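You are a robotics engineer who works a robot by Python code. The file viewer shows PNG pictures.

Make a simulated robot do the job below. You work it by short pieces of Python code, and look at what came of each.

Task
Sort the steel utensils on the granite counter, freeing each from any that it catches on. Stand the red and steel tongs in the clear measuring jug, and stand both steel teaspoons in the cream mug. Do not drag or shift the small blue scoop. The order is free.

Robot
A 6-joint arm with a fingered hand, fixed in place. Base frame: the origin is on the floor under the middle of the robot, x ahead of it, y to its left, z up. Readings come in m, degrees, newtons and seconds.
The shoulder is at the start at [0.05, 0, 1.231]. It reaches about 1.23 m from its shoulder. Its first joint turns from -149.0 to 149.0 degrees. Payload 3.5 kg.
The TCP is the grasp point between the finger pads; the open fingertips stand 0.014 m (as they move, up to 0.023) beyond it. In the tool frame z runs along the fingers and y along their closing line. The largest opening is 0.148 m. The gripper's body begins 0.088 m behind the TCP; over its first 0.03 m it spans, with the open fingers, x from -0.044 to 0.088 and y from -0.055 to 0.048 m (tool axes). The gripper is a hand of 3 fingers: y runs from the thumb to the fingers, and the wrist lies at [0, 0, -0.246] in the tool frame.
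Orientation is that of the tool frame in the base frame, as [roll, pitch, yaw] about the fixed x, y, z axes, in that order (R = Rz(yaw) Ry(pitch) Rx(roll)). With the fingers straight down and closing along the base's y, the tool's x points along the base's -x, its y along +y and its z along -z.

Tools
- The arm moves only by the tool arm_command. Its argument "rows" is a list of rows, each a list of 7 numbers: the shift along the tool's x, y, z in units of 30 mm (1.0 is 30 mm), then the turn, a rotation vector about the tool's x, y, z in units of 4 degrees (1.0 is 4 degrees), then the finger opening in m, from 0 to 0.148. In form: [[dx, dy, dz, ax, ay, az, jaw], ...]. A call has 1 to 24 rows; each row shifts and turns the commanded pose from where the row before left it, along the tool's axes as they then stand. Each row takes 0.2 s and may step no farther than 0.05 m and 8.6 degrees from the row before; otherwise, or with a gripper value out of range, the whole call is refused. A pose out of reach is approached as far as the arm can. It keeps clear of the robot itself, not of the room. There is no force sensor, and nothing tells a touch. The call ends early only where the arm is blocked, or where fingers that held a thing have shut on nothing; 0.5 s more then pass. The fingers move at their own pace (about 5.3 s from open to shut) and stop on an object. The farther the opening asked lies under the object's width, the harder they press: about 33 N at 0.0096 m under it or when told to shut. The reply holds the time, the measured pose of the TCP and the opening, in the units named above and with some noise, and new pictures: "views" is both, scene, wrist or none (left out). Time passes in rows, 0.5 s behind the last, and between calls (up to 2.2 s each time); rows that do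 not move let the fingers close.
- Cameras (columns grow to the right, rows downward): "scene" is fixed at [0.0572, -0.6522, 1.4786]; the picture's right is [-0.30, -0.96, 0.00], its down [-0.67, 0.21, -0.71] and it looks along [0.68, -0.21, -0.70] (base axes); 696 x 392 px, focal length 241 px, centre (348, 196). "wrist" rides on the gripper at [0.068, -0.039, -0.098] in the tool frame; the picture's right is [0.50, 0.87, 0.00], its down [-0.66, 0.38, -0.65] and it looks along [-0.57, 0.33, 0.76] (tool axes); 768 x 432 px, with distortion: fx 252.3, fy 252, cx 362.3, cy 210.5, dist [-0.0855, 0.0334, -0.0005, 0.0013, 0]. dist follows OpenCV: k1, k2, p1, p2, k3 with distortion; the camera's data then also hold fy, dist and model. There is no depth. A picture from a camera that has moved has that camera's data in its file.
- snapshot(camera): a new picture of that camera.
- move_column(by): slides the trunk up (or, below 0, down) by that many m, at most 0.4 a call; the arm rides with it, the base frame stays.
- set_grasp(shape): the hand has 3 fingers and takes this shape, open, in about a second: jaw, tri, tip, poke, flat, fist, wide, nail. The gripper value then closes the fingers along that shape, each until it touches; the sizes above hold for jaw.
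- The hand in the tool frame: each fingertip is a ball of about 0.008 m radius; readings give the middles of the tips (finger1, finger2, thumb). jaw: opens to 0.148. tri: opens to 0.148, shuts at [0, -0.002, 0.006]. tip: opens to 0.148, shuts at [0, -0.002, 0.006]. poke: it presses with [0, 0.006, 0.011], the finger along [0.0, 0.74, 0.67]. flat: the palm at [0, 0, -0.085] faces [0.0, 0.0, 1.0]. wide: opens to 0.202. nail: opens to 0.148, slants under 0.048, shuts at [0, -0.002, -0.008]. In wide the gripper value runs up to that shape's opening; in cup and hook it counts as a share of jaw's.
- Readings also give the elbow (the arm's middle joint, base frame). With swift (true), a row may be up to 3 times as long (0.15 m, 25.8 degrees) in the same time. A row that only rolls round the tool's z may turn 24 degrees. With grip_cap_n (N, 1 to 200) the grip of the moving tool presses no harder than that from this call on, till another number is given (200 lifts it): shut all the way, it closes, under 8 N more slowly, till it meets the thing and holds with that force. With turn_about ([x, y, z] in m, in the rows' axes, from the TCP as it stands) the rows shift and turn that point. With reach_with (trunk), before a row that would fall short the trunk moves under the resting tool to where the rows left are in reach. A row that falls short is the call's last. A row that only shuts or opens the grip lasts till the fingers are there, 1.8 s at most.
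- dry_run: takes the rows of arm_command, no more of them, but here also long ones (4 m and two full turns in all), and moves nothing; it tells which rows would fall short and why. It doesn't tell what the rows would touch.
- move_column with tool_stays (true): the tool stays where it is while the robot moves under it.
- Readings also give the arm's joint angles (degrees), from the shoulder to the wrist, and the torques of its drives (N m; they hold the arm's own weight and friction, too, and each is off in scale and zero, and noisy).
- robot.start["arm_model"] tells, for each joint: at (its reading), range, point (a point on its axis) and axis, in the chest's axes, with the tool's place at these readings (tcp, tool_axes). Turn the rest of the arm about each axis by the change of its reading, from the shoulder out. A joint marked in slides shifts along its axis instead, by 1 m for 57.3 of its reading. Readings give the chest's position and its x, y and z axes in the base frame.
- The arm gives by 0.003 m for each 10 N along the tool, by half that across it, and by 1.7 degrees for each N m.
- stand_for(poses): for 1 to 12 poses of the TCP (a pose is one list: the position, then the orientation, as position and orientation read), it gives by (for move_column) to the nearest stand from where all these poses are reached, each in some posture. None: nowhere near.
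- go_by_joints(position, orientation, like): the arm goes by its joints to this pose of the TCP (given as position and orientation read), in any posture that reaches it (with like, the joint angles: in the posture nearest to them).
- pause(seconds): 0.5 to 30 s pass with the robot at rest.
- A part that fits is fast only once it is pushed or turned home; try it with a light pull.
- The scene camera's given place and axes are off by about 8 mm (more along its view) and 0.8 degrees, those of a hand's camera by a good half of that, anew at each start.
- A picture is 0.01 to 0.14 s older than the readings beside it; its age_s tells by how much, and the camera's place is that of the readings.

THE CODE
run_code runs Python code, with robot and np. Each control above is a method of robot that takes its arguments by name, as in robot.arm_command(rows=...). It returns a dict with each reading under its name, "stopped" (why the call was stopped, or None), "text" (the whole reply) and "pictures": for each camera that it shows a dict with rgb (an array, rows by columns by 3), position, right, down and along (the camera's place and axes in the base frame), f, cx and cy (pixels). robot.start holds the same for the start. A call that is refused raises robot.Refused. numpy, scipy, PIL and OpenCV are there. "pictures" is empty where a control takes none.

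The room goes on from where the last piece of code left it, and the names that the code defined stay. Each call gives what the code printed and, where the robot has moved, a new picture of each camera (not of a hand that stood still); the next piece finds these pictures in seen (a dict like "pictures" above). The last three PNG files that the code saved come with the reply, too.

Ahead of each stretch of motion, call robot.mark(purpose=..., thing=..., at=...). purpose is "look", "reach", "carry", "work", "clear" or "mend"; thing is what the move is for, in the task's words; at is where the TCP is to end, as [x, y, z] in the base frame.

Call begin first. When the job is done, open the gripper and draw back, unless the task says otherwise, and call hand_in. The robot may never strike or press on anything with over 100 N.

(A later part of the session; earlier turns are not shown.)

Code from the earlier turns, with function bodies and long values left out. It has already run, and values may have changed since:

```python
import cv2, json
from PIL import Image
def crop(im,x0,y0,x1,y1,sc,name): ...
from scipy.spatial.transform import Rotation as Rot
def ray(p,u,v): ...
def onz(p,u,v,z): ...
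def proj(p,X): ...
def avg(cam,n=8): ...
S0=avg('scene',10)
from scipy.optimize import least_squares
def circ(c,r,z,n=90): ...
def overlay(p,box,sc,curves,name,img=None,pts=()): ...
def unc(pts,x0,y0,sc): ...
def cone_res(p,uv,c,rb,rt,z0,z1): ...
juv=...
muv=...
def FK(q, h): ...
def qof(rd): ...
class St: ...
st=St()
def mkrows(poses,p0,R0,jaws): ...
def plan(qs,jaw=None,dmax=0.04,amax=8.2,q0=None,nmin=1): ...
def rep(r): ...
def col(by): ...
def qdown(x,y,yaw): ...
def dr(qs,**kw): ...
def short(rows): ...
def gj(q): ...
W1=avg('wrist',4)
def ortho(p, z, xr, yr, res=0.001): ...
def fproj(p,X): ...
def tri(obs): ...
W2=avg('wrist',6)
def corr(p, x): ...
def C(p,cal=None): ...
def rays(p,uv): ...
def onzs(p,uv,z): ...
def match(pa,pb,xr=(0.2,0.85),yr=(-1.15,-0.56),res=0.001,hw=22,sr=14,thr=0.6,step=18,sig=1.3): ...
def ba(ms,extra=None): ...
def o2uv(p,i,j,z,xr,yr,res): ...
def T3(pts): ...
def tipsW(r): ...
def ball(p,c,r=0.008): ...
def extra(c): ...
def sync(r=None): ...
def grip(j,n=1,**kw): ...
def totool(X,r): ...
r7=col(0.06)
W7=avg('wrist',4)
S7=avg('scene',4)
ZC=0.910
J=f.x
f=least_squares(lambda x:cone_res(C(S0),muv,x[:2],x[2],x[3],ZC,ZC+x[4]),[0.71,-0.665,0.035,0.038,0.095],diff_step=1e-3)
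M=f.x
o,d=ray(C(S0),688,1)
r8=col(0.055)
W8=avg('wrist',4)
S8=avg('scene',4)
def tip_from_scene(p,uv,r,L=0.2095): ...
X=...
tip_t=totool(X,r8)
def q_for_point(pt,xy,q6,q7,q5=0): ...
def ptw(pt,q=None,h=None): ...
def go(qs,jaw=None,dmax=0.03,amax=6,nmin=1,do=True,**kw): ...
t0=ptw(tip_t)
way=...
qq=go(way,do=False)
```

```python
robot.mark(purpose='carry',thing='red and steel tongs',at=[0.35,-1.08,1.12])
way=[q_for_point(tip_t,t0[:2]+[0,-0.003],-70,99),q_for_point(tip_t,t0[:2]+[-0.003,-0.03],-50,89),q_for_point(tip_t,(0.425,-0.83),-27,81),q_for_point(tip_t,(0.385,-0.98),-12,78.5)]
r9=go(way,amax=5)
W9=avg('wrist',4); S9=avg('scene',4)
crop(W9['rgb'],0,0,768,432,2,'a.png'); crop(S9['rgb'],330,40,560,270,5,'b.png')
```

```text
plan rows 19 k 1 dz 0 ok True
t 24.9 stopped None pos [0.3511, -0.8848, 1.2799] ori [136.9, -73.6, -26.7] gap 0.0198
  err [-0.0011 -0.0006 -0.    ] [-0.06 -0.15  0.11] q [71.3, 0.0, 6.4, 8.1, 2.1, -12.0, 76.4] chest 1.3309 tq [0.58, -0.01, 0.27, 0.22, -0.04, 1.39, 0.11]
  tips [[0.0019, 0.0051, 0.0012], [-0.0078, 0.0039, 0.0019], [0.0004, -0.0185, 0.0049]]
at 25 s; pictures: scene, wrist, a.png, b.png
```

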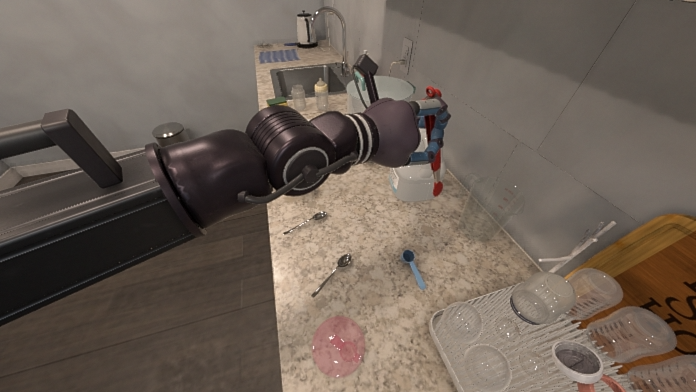

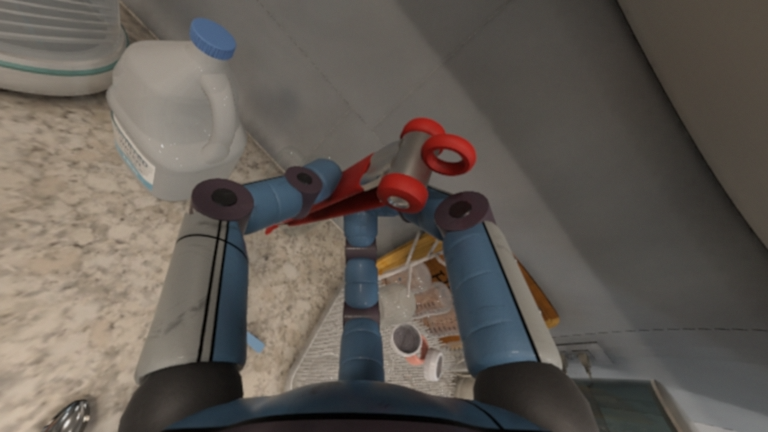

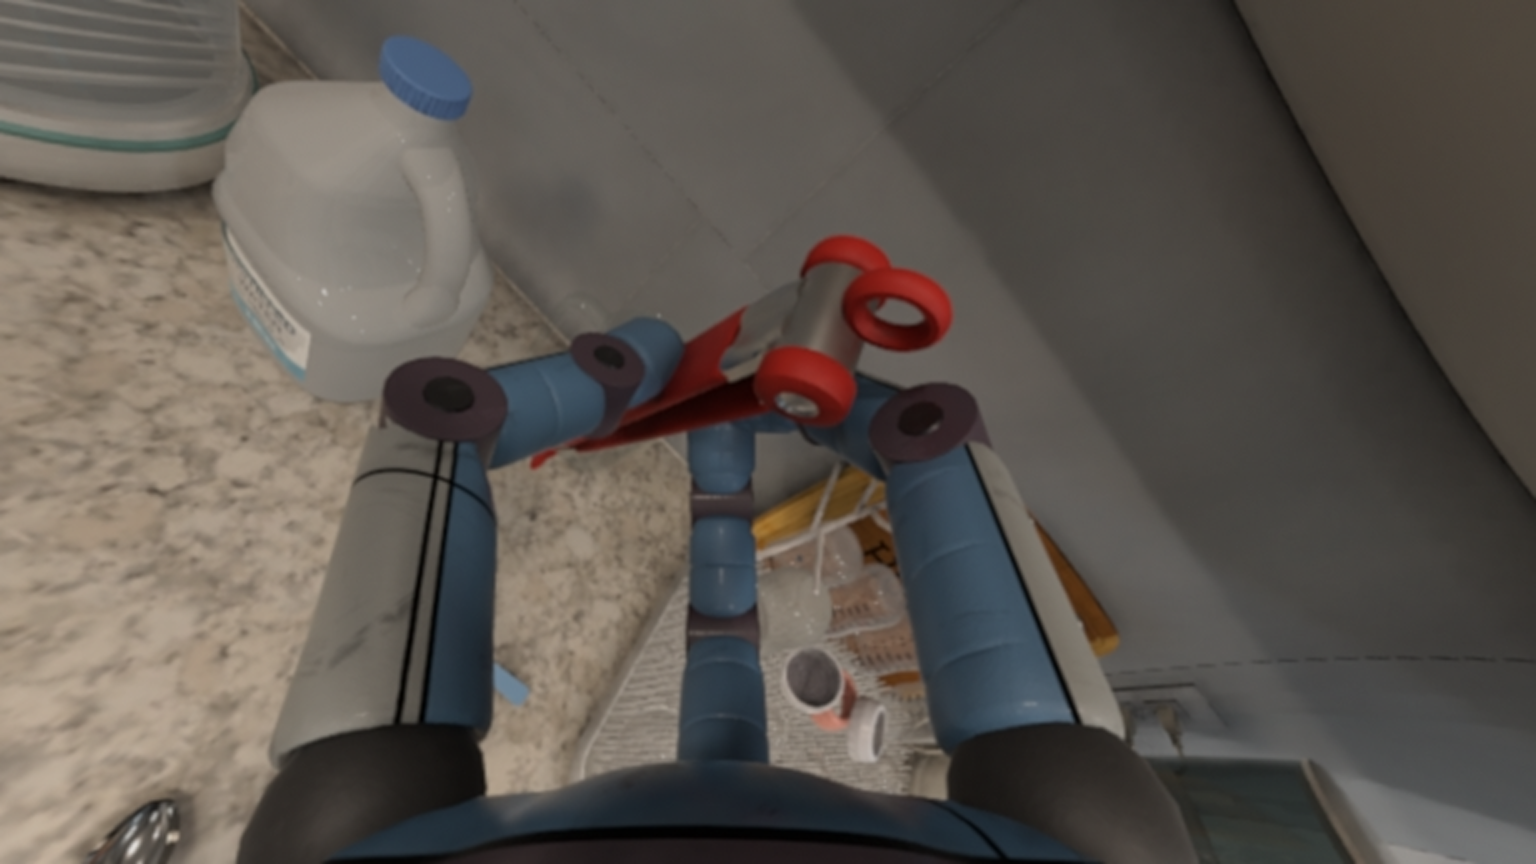

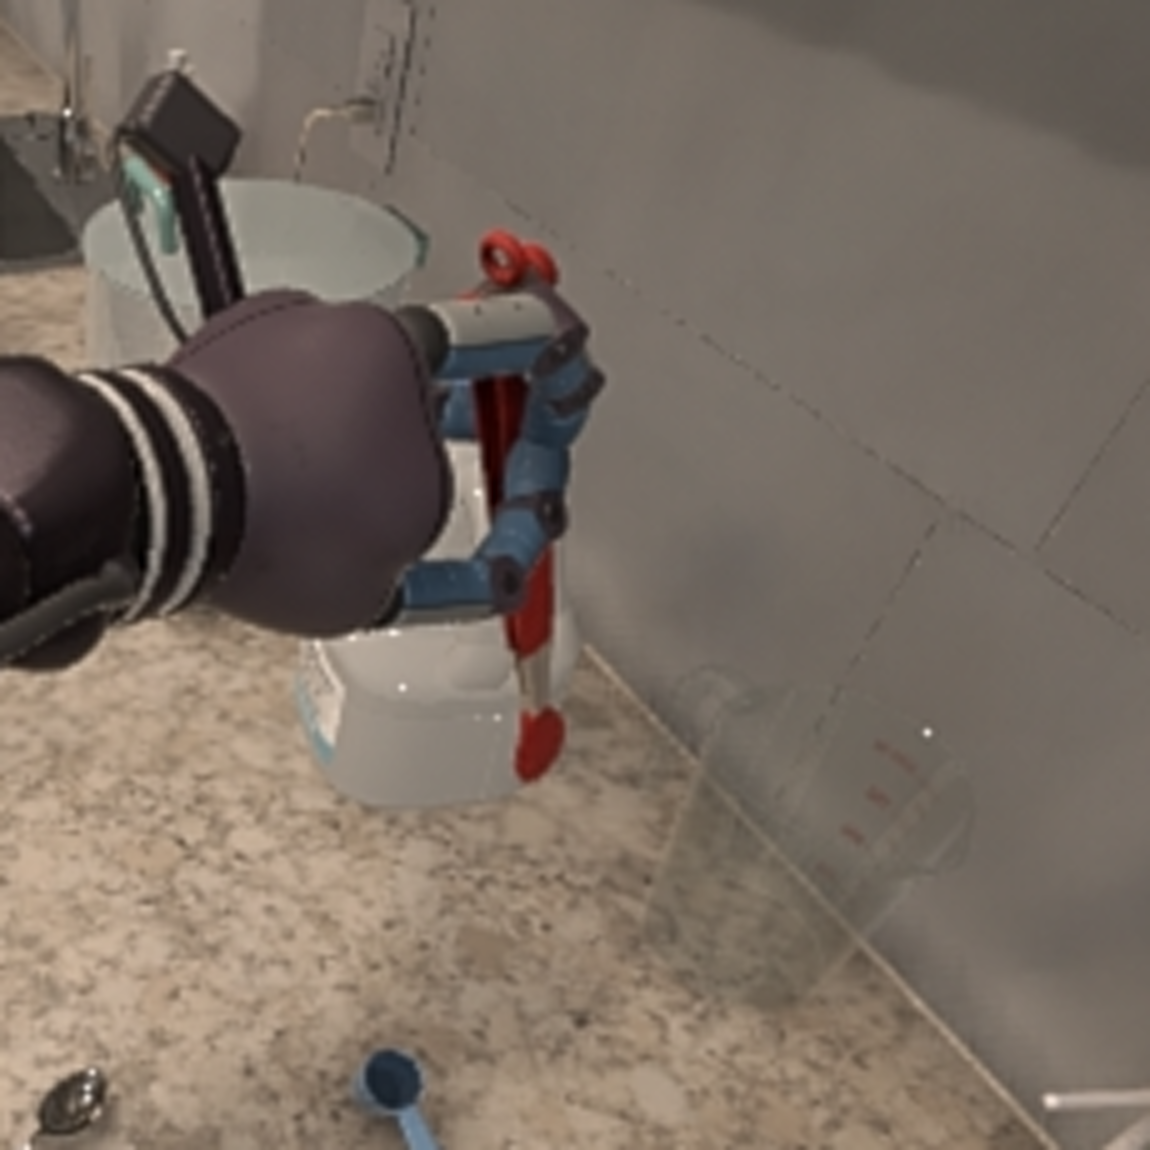

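```python
X=tri([(C(W9),(448,155)),(C(S9),(430,91.2))]); print('ring',X,totool(X[0],r9)); ring_t=totool(X[0],r9)
X=tri([(C(W9),(266,232.5)),(C(S9),(436,195.5))]); print('tip',X,totool(X[0],r9)); tip_t=totool(X[0],r9)
print(np.linalg.norm(tip_t-ring_t),tip_from_scene(S9,(436,195.5),r9))
for uv in [(617,1),(680,135),(767,244)]:
    o,d=ray(C(W9),*uv); print((o+d*(-1.2-o[1])/d[1]).round(3))
print(C(W9)['position'])
print('cap',tri([(C(W9),(213,36)),(C(S0),(429,116.5))]))
overlay(C(W9),(200,100,400,300),5,[circ(J,J[2],ZC),circ(J,J[3],ZC+J[4])],'a.png')
```

```text
ring (array([ 0.3511, -0.8619,  1.3349]), [0.0007, 0.0007]) [ 0.0499  0.0024 -0.0325]
tip (array([ 0.3713, -0.9542,  1.0824]), [0.0013, 0.0013]) [-0.1756 -0.0317  0.1114]
0.26966696126889556 [array([ 0.1832, -0.7754,  1.3172]), array([ 0.3731, -0.9572,  1.0806])]
[ 0.302 -1.2    1.459]
[ 0.126 -1.2    1.453]
[-0.064 -1.2    1.461]
[ 0.36990475 -0.79017611  1.35934678]
cap (array([ 0.5696, -1.03  ,  1.1648]), [0.0001, 0.0001])
at 25 s; pictures: a.png
```

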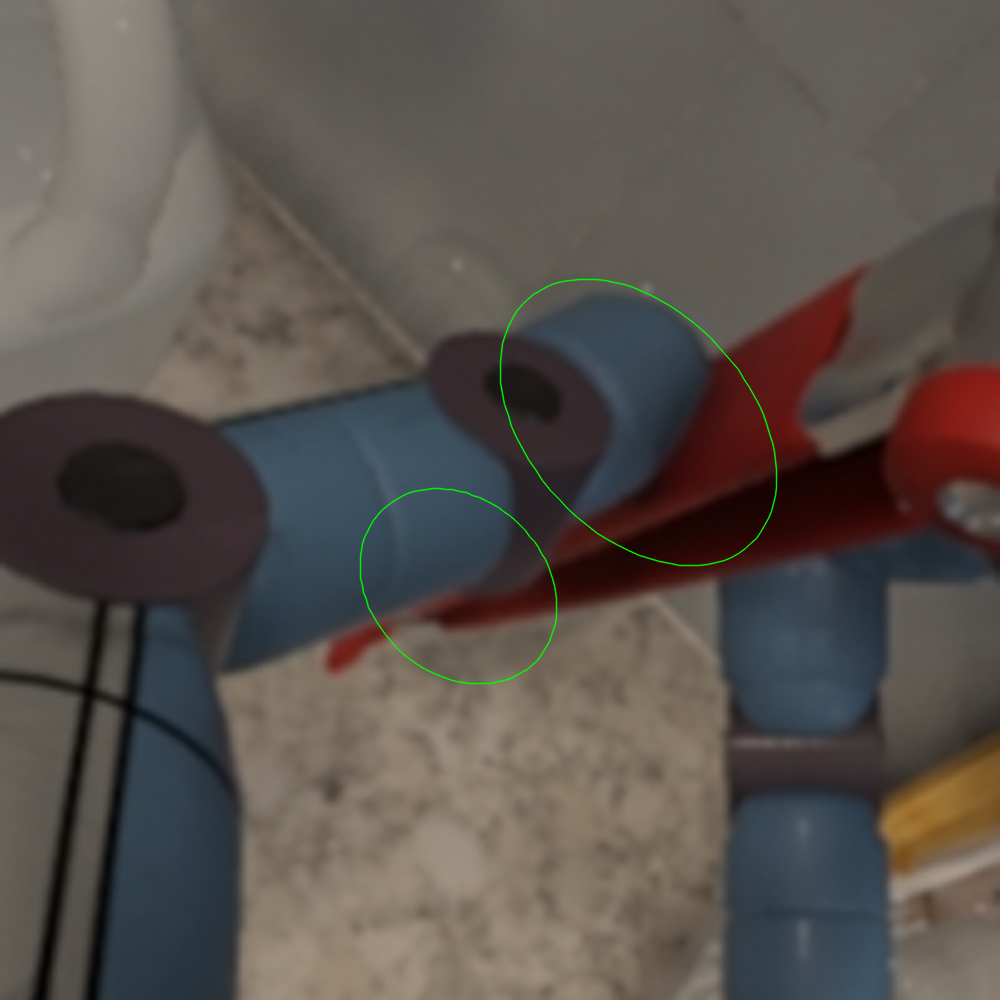

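```python
way=[q_for_point(tip_t,(0.362,-1.105),-12,80),q_for_point(tip_t,(0.363,-1.136),-18,81.5)]
qq=go(way,dmax=0.022,amax=3,do=False)
for q in qq: print(q.round(2),FK(q,st.h)[0].round(3),ptw(tip_t,q).round(3))
r10=go(way,dmax=0.022,amax=3)
W10=avg('wrist',6); S10=avg('scene',6)
overlay(C(W10),(180,100,480,330),4,[circ(J,J[2],ZC),circ(J,J[3],ZC+J[4])],'a.png',pts=[ptw(tip_t)])
overlay(C(S10),(400,60,600,260),5,[circ(J,J[2],ZC),circ(J,J[3],ZC+J[4])],'b.png',pts=[ptw(tip_t)])
```

```text
plan rows 10 k 1 dz 0 ok True
[ 71.7    0.71   0.   -12.    78.54] [ 0.349 -0.905  1.28 ] [ 0.368 -0.975  1.082]
[ 72.23   0.73   0.   -12.    78.65] [ 0.347 -0.926  1.28 ] [ 0.365 -0.996  1.082]
[ 72.72   0.75   0.   -12.    78.83] [ 0.345 -0.947  1.28 ] [ 0.363 -1.017  1.082]
[ 73.16   0.77   0.   -12.    79.05] [ 0.343 -0.968  1.28 ] [ 0.362 -1.038  1.082]
[ 73.56   0.79   0.   -12.    79.32] [ 0.342 -0.989  1.28 ] [ 0.361 -1.059  1.082]
[ 73.91   0.81   0.   -12.    79.62] [ 0.342 -1.011  1.28 ] [ 0.361 -1.08   1.082]
[ 74.21   0.83   0.   -12.    79.94] [ 0.342 -1.032  1.28 ] [ 0.362 -1.101  1.082]
[ 74.48   0.85   0.   -12.79  80.34] [ 0.342 -1.053  1.277] [ 0.363 -1.119  1.078]
[ 74.69   0.87   0.   -15.19  80.89] [ 0.343 -1.071  1.267] [ 0.363 -1.129  1.065]
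[ 74.86   0.89   0.   -18.    81.5 ] [ 0.345 -1.088  1.255] [ 0.363 -1.136  1.051]
plan rows 10 k 1 dz 0 ok True
t 27.6 stopped None pos [0.3411, -1.0893, 1.2554] ori [155.4, -70.1, -49.0] gap 0.0198
  err [-0.0034 -0.001   0.0003] [ 0.01  0.07 -0.08] q [75.0, 0.0, 12.2, 13.8, 0.7, -18.1, 80.7] chest 1.3309 tq [0.26, 0.02, 0.14, 0.26, 0.06, 1.22, -0.01]
  tips [[0.0019, 0.0051, 0.0012], [-0.0078, 0.0039, 0.0019], [0.0004, -0.0185, 0.0049]]
at 28 s; pictures: scene, wrist, a.png, b.png
```

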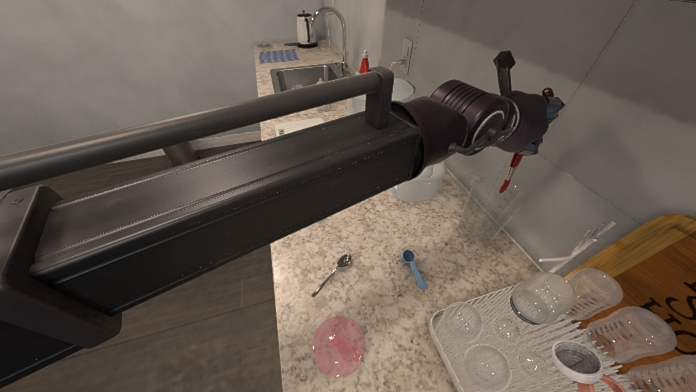

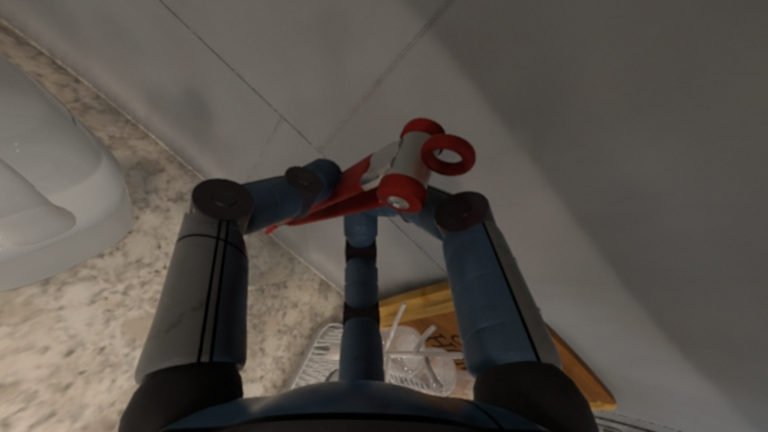

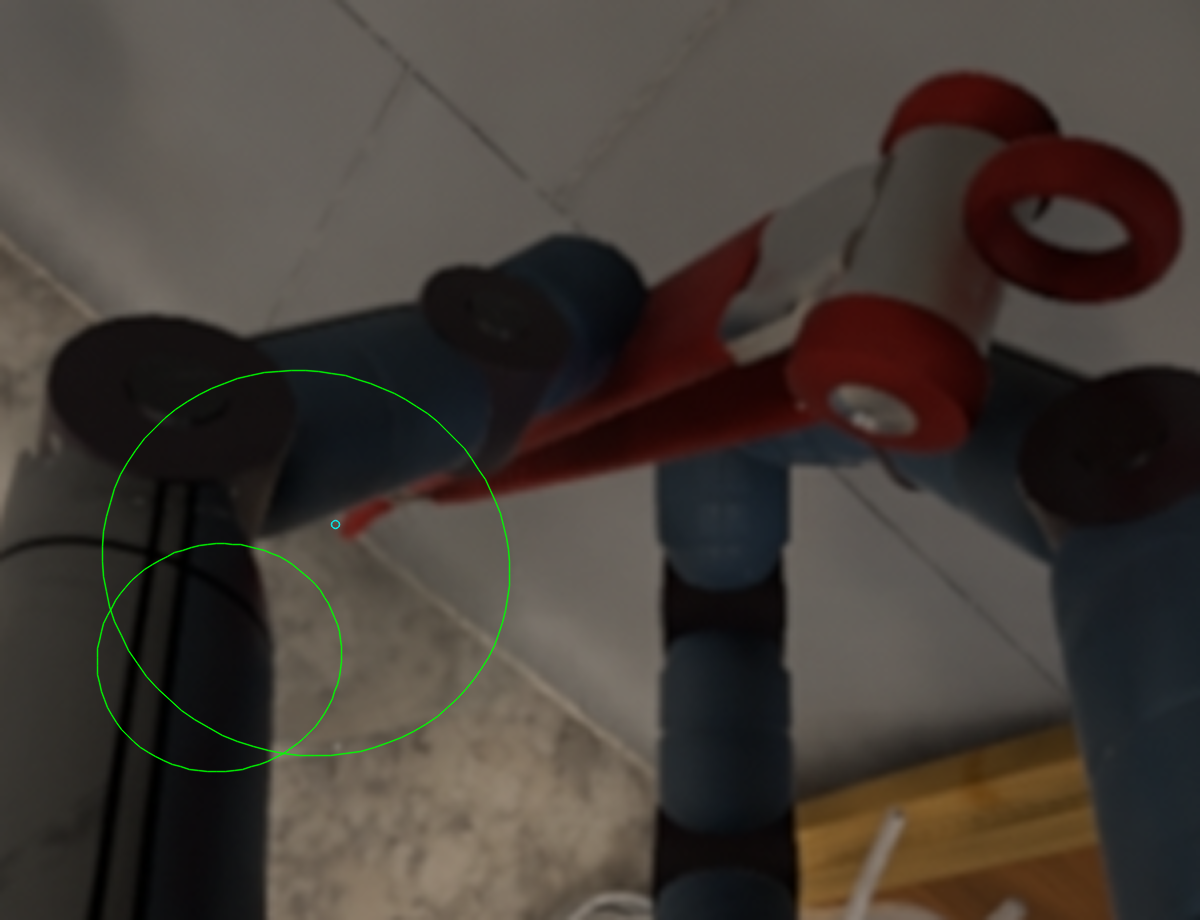

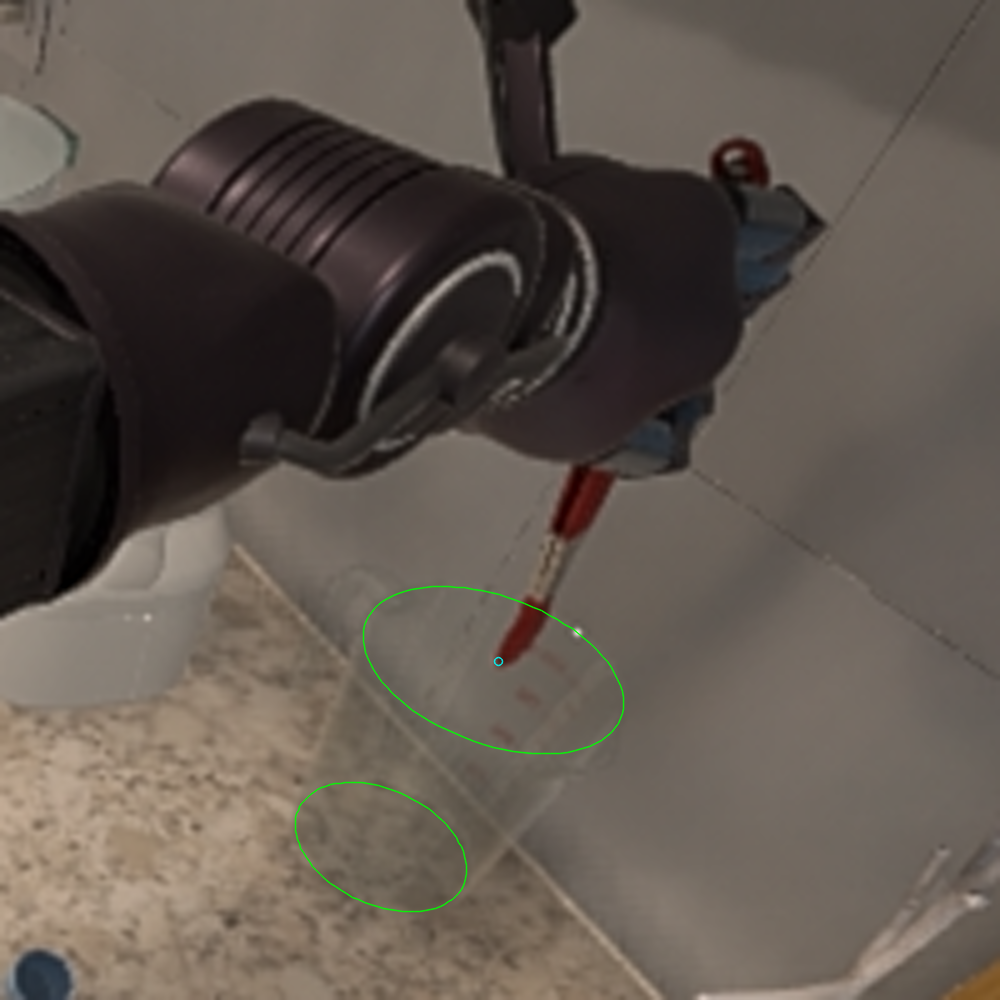

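```python
robot.mark(purpose='carry',thing='red and steel tongs',at=[0.343,-1.089,1.124])
r11=col(-0.131)
W11=avg('wrist',6); S11=avg('scene',6)
print(ptw(tip_t))
overlay(C(W11),(180,100,480,380),4,[circ(J,J[2],ZC),circ(J,J[3],ZC+J[4])],'a.png',pts=[ptw(tip_t)],img=np.clip(W11['f32']*1.6,0,255).astype(np.uint8))
overlay(C(S11),(420,110,580,260),6,[circ(J,J[2],ZC),circ(J,J[3],ZC+J[4])],'b.png',pts=[ptw(tip_t)])
```

```text
t 29.5 stopped None pos [0.3401, -1.0883, 1.1257] ori [155.2, -70.3, -48.6] gap 0.0197
  err [-0.0044  0.      0.0016] [-0.19 -0.01  0.13] q [75.1, 0.0, 12.2, 13.8, 0.9, -17.8, 80.5] chest 1.201 tq [0.71, 0.01, 1.81, 1.7, 0.04, 0.11, -0.09]
  tips [[0.0019, 0.0051, 0.0012], [-0.0078, 0.0039, 0.0019], [0.0004, -0.0185, 0.0049]]
[ 0.363      -1.136       0.92002269]
at 30 s; pictures: scene, wrist, a.png, b.png
```

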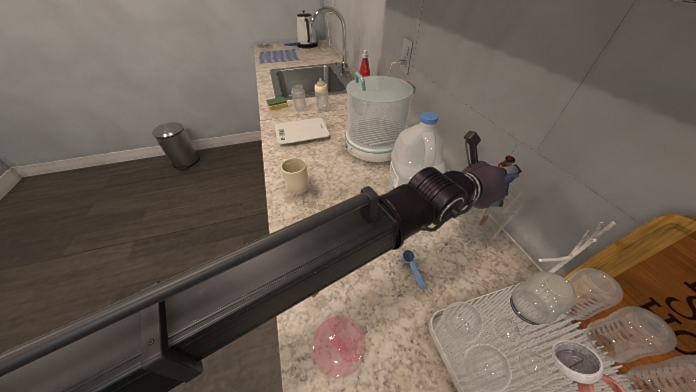

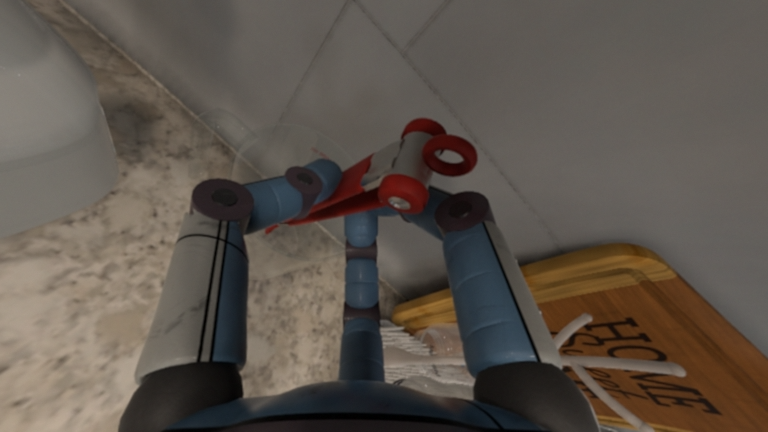

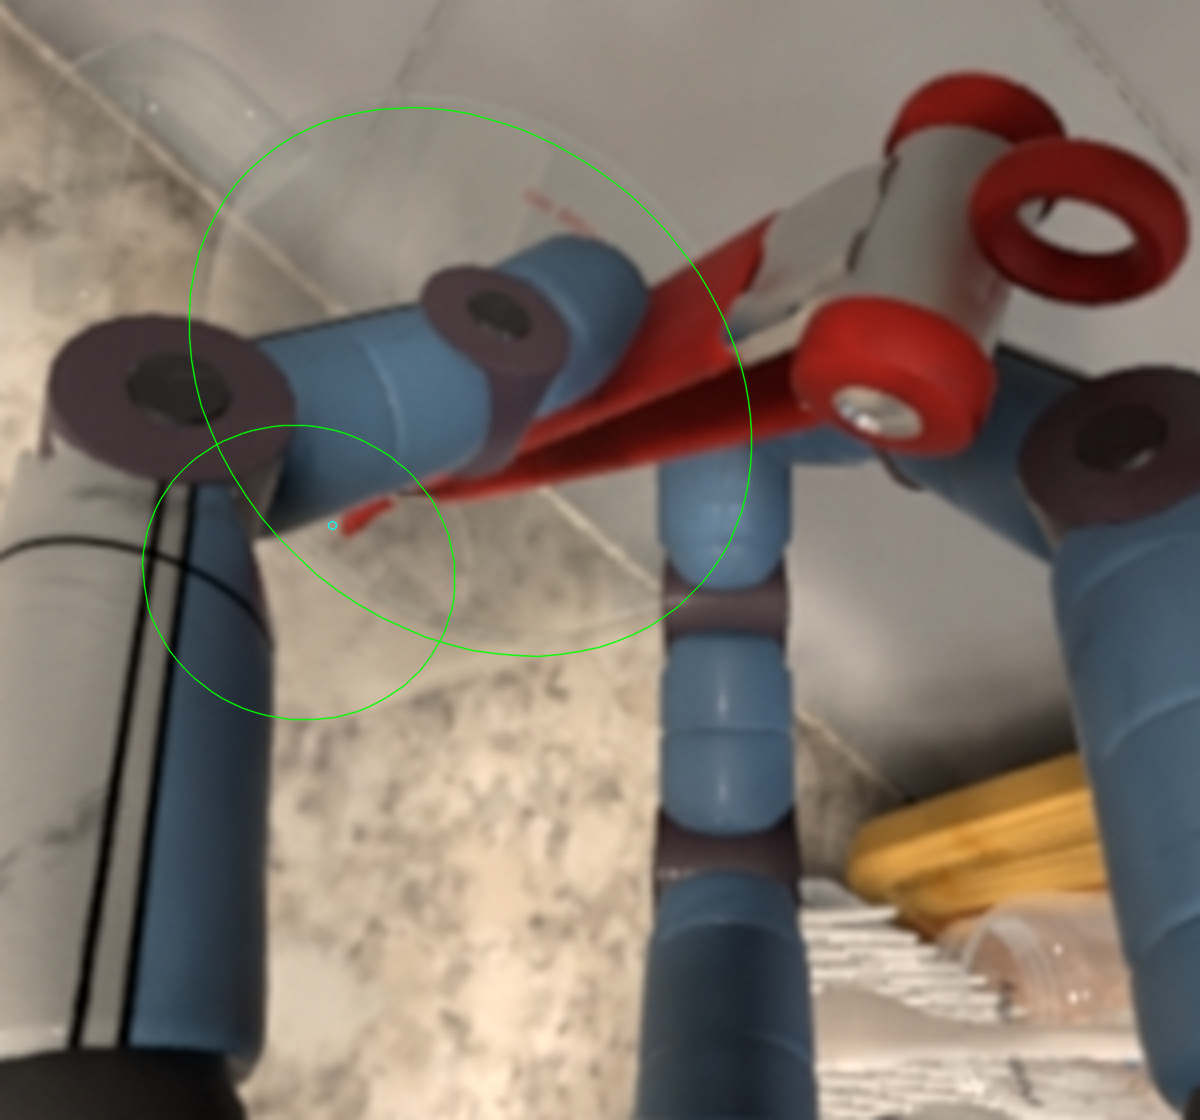

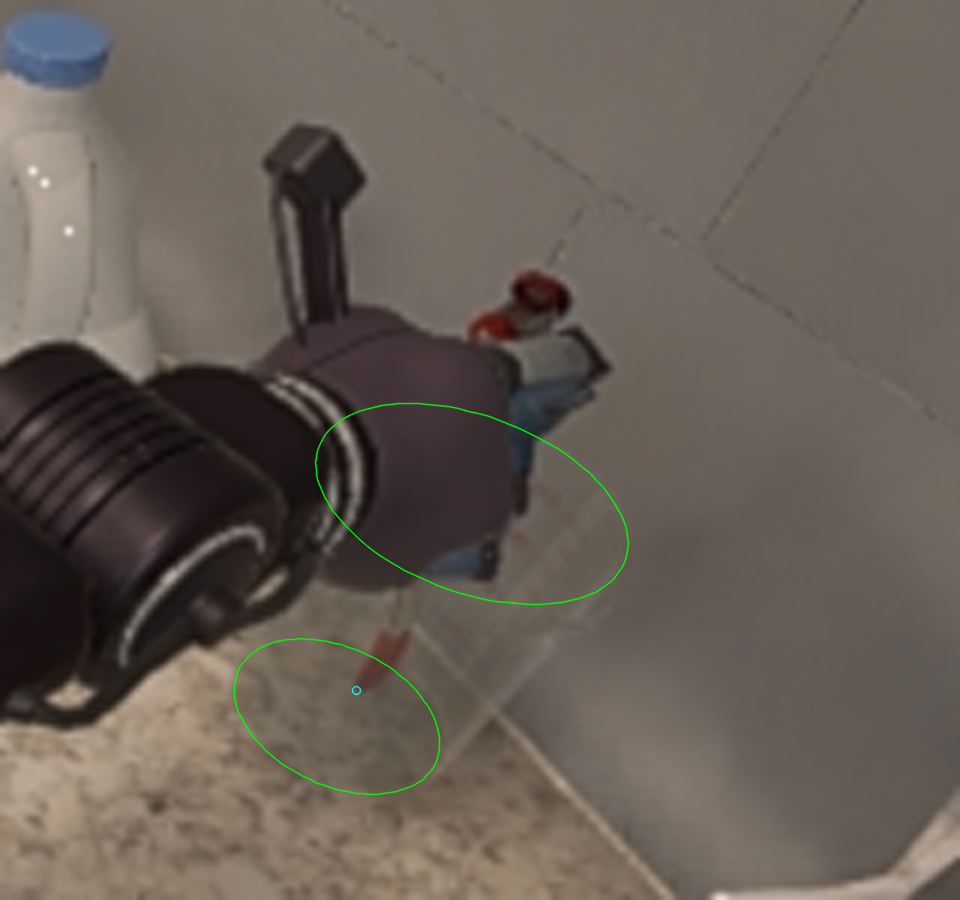

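```python
robot.mark(purpose='clear',thing='red and steel tongs',at=[0.343,-1.089,1.124])
r12=robot.arm_command(rows=[[0,0,0,0,0,0,j] for j in (0.03,0.055,0.09)]); st.jaw=0.09; rep(r12)
W12=avg('wrist',4); S12=avg('scene',4)
overlay(C(W12),(150,40,600,400),3,[],'a.png',img=np.clip(W12['f32']*1.6,0,255).astype(np.uint8))
overlay(C(S12),(420,110,580,260),6,[circ(J,J[2],ZC),circ(J,J[3],ZC+J[4])],'b.png')
```

```text
t 32.3 stopped None pos [0.3413, -1.0881, 1.124] ori [155.2, -70.0, -48.7] gap 0.0897
  err [-0.0032  0.0002 -0.0001] [0.04 0.19 0.03] q [75.1, 0.0, 12.2, 13.8, 0.8, -18.0, 80.6] chest 1.1996 tq [-0.07, 0.0, -0.03, 0.36, 0.02, 0.96, 0.04]
  tips [[0.0454, 0.026, 0.0059], [-0.0463, 0.0274, 0.0055], [0.0005, -0.053, 0.007]]
at 32 s; pictures: scene, wrist, a.png, b.png
```

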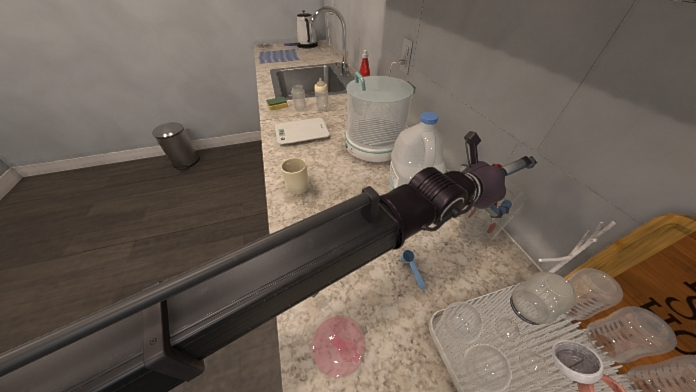

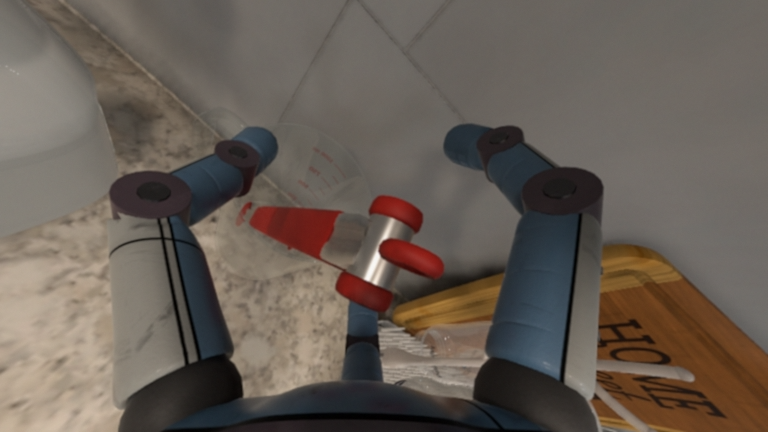

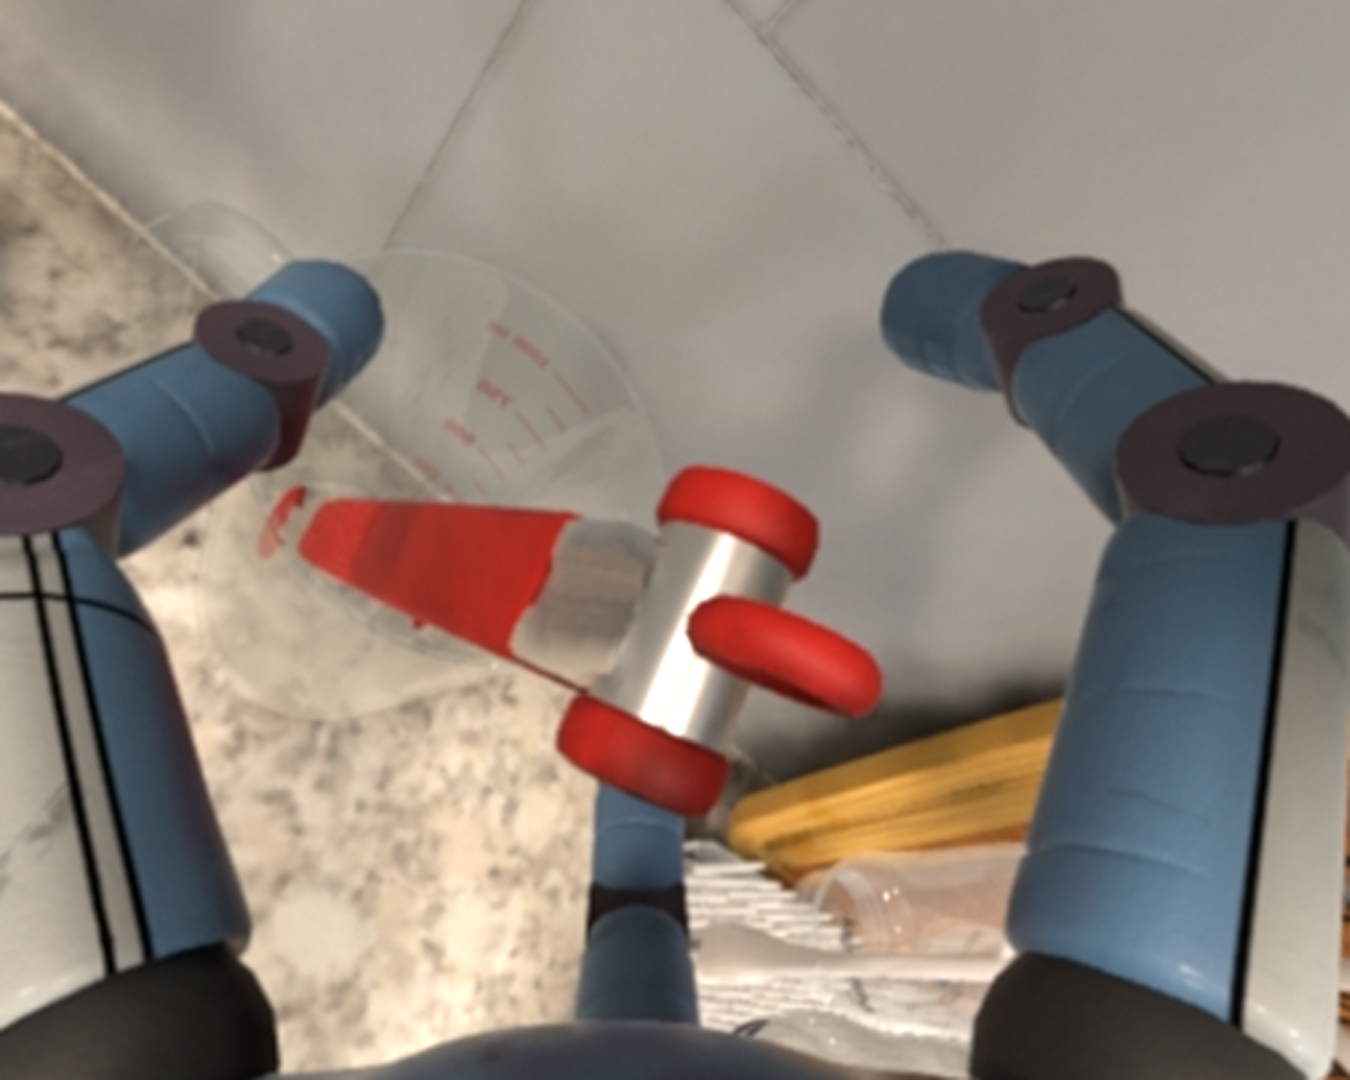

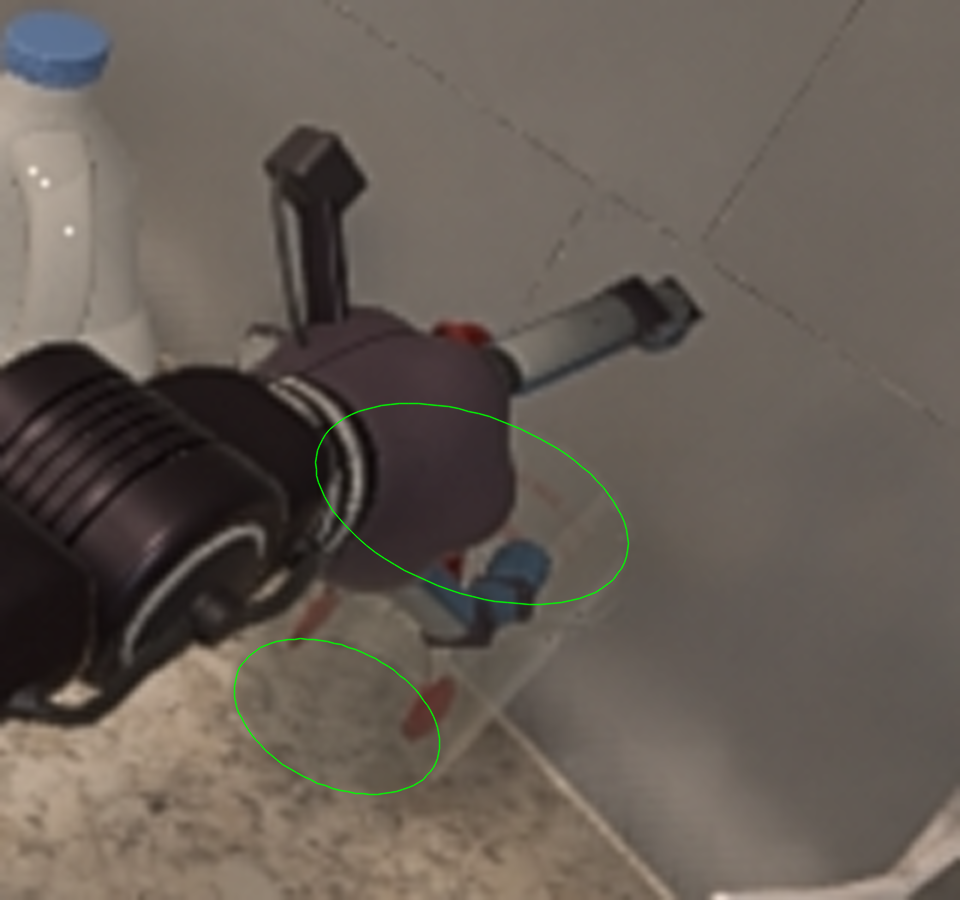

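```python
def spoon_view(ps,c,yaw,z,name,L=0.085,Wd=0.03,res=0.00015,marks=()):
    u=np.array([np.cos(np.radians(yaw)),np.sin(np.radians(yaw)),0]); v=np.array([u[1],-u[0],0])
    a=np.arange(-L,L,res); b=np.arange(-Wd,Wd,res); A,B=np.meshgrid(a,b)
    P=np.array([c[0],c[1],z])+A.reshape(-1,1)*u+B.reshape(-1,1)*v; out=[]
    for p in ps:
        uv=fproj(C(p),P).reshape(*A.shape,2).astype(np.float32); im=cv2.remap(p['rgb'],uv[...,0],uv[...,1],cv2.INTER_CUBIC)
        for s in np.arange(-0.08,0.081,0.01): cv2.drawMarker(im,(int((s+L)/res),int(Wd/res)),(0,255,0),cv2.MARKER_CROSS,7 if abs(s)>1e-6 else 17,1)
        out.append(im)
    Image.fromarray(np.vstack(out)).save(name)
    def back(k,x,y):
        y-=k*len(b); return (C(ps[k]),fproj(C(ps[k]),np.array([c[0],c[1],z])+(x*res-L)*u+(y*res-Wd)*v)[0])
    return back
bk2=spoon_view([S0,W1,W2,W7],(0.342,-0.698),-55.8,ZC+0.009,'a.png',Wd=0.021)
bk1=spoon_view([S0,W1,W2,W8],(0.516,-0.663),-76,ZC+0.009,'b.png',Wd=0.021)
```

```text
at 32 s; pictures: a.png, b.png
```

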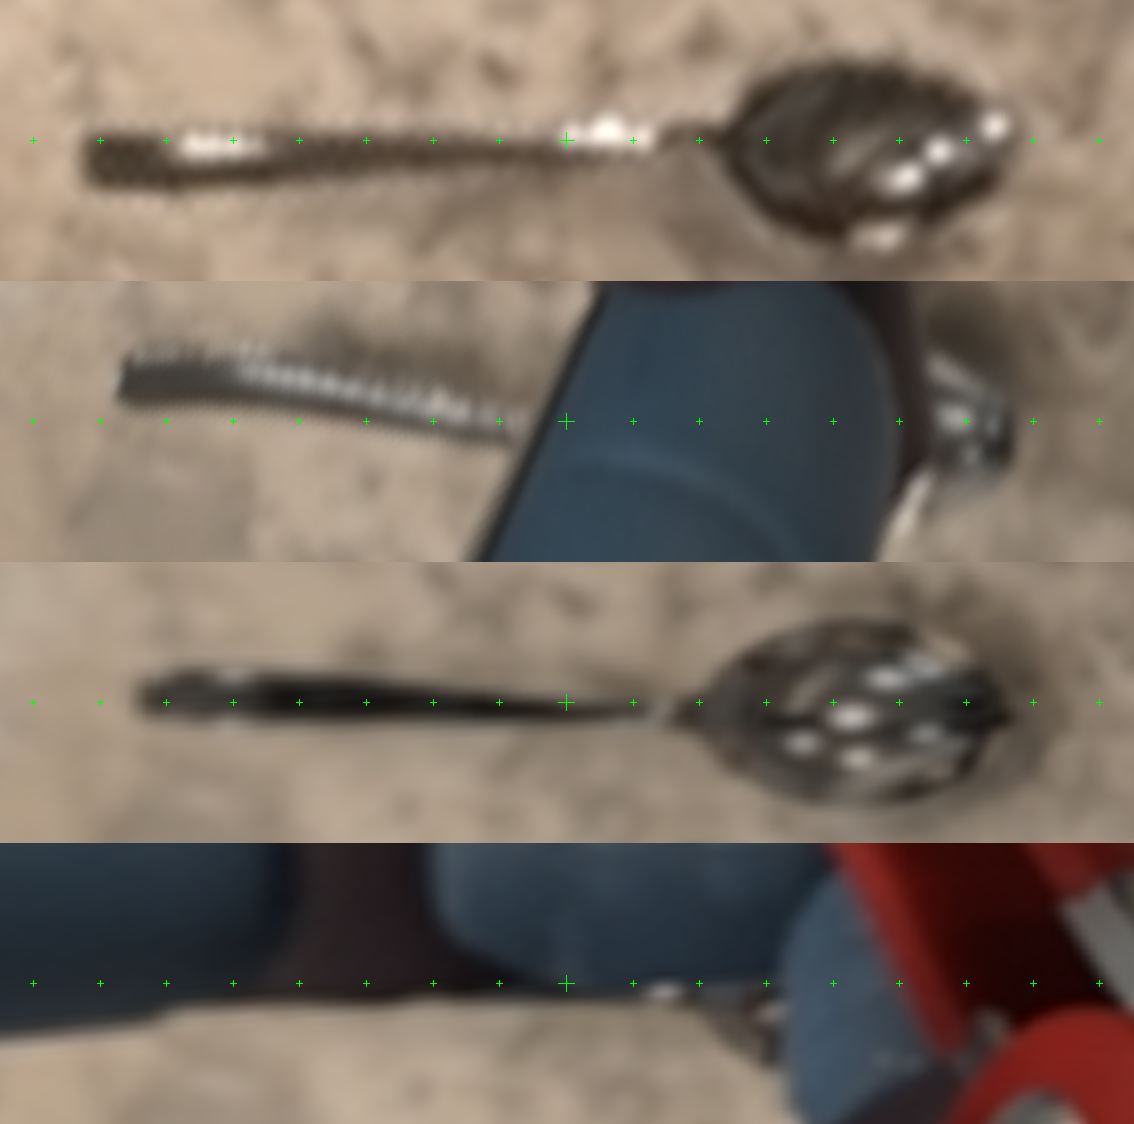

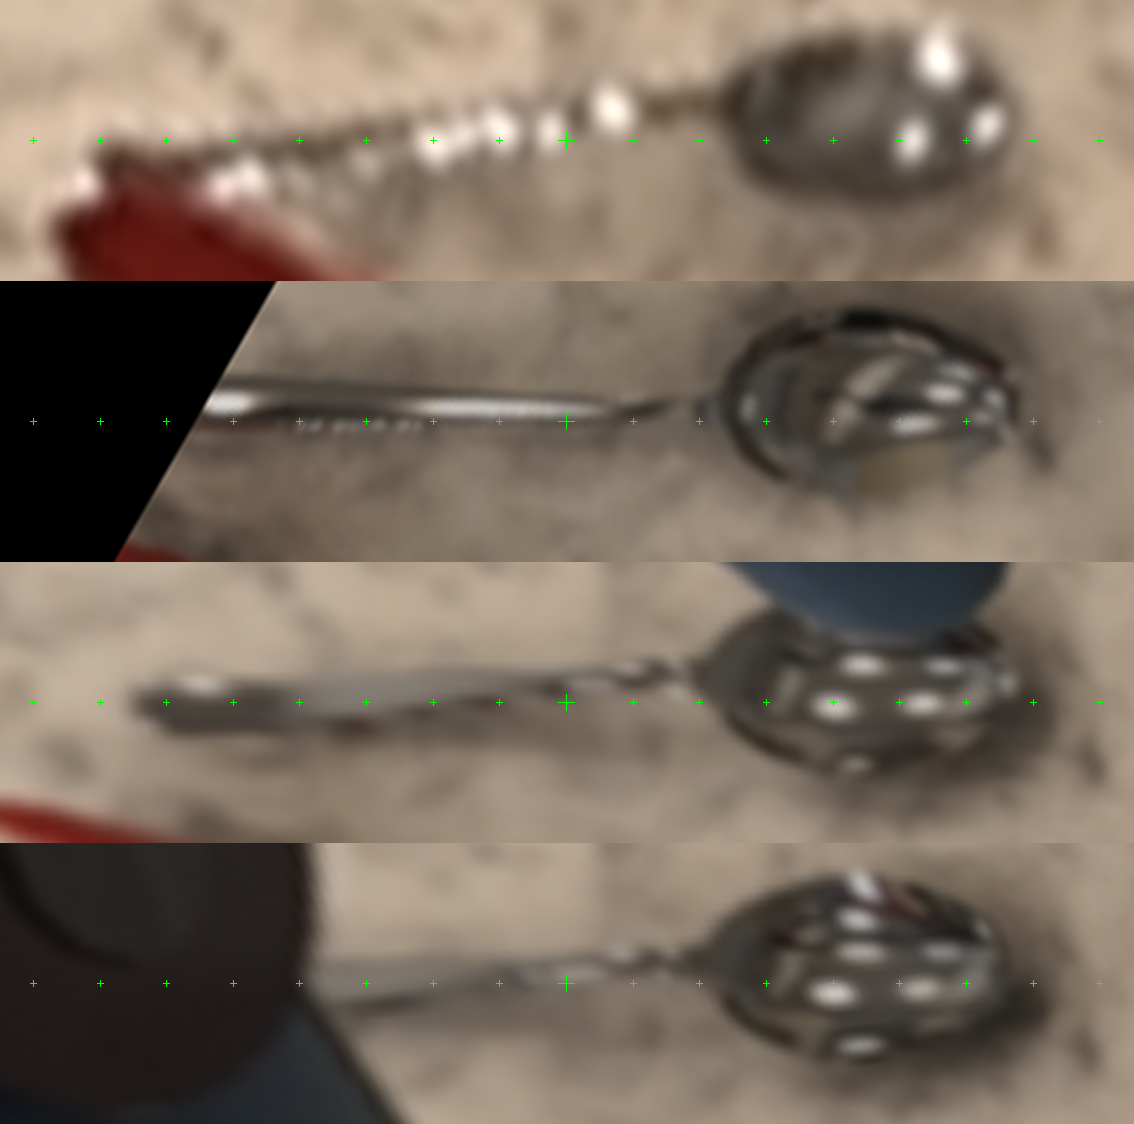

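```python
q=st.q.copy(); q[1]=0.775
robot.mark(purpose='clear',thing='red and steel tongs',at=FK(q,st.h)[0].round(3).tolist())
r13=go([q],dmax=0.02)
W13=avg('wrist',3); S13=avg('scene',3)
overlay(C(S13),(400,110,580,260),6,[circ(J,J[2],ZC),circ(J,J[3],ZC+J[4])],'b.png')
```

```text
plan rows 6 k 1 dz 0 ok True
t 34.3 stopped None pos [0.31, -0.9746, 1.124] ori [155.3, -70.1, -48.7] gap 0.0898
  err [-0.0035 -0.0009 -0.0001] [-0.01  0.1   0.12] q [75.2, 0.0, 8.8, 10.4, 1.1, -18.0, 80.3] chest 1.1996 tq [0.68, 0.0, -0.11, -0.13, 0.04, 1.03, 0.01]
  tips [[0.0454, 0.026, 0.0059], [-0.0463, 0.0274, 0.0055], [0.0005, -0.053, 0.007]]
at 34 s; pictures: scene, wrist, b.png
```

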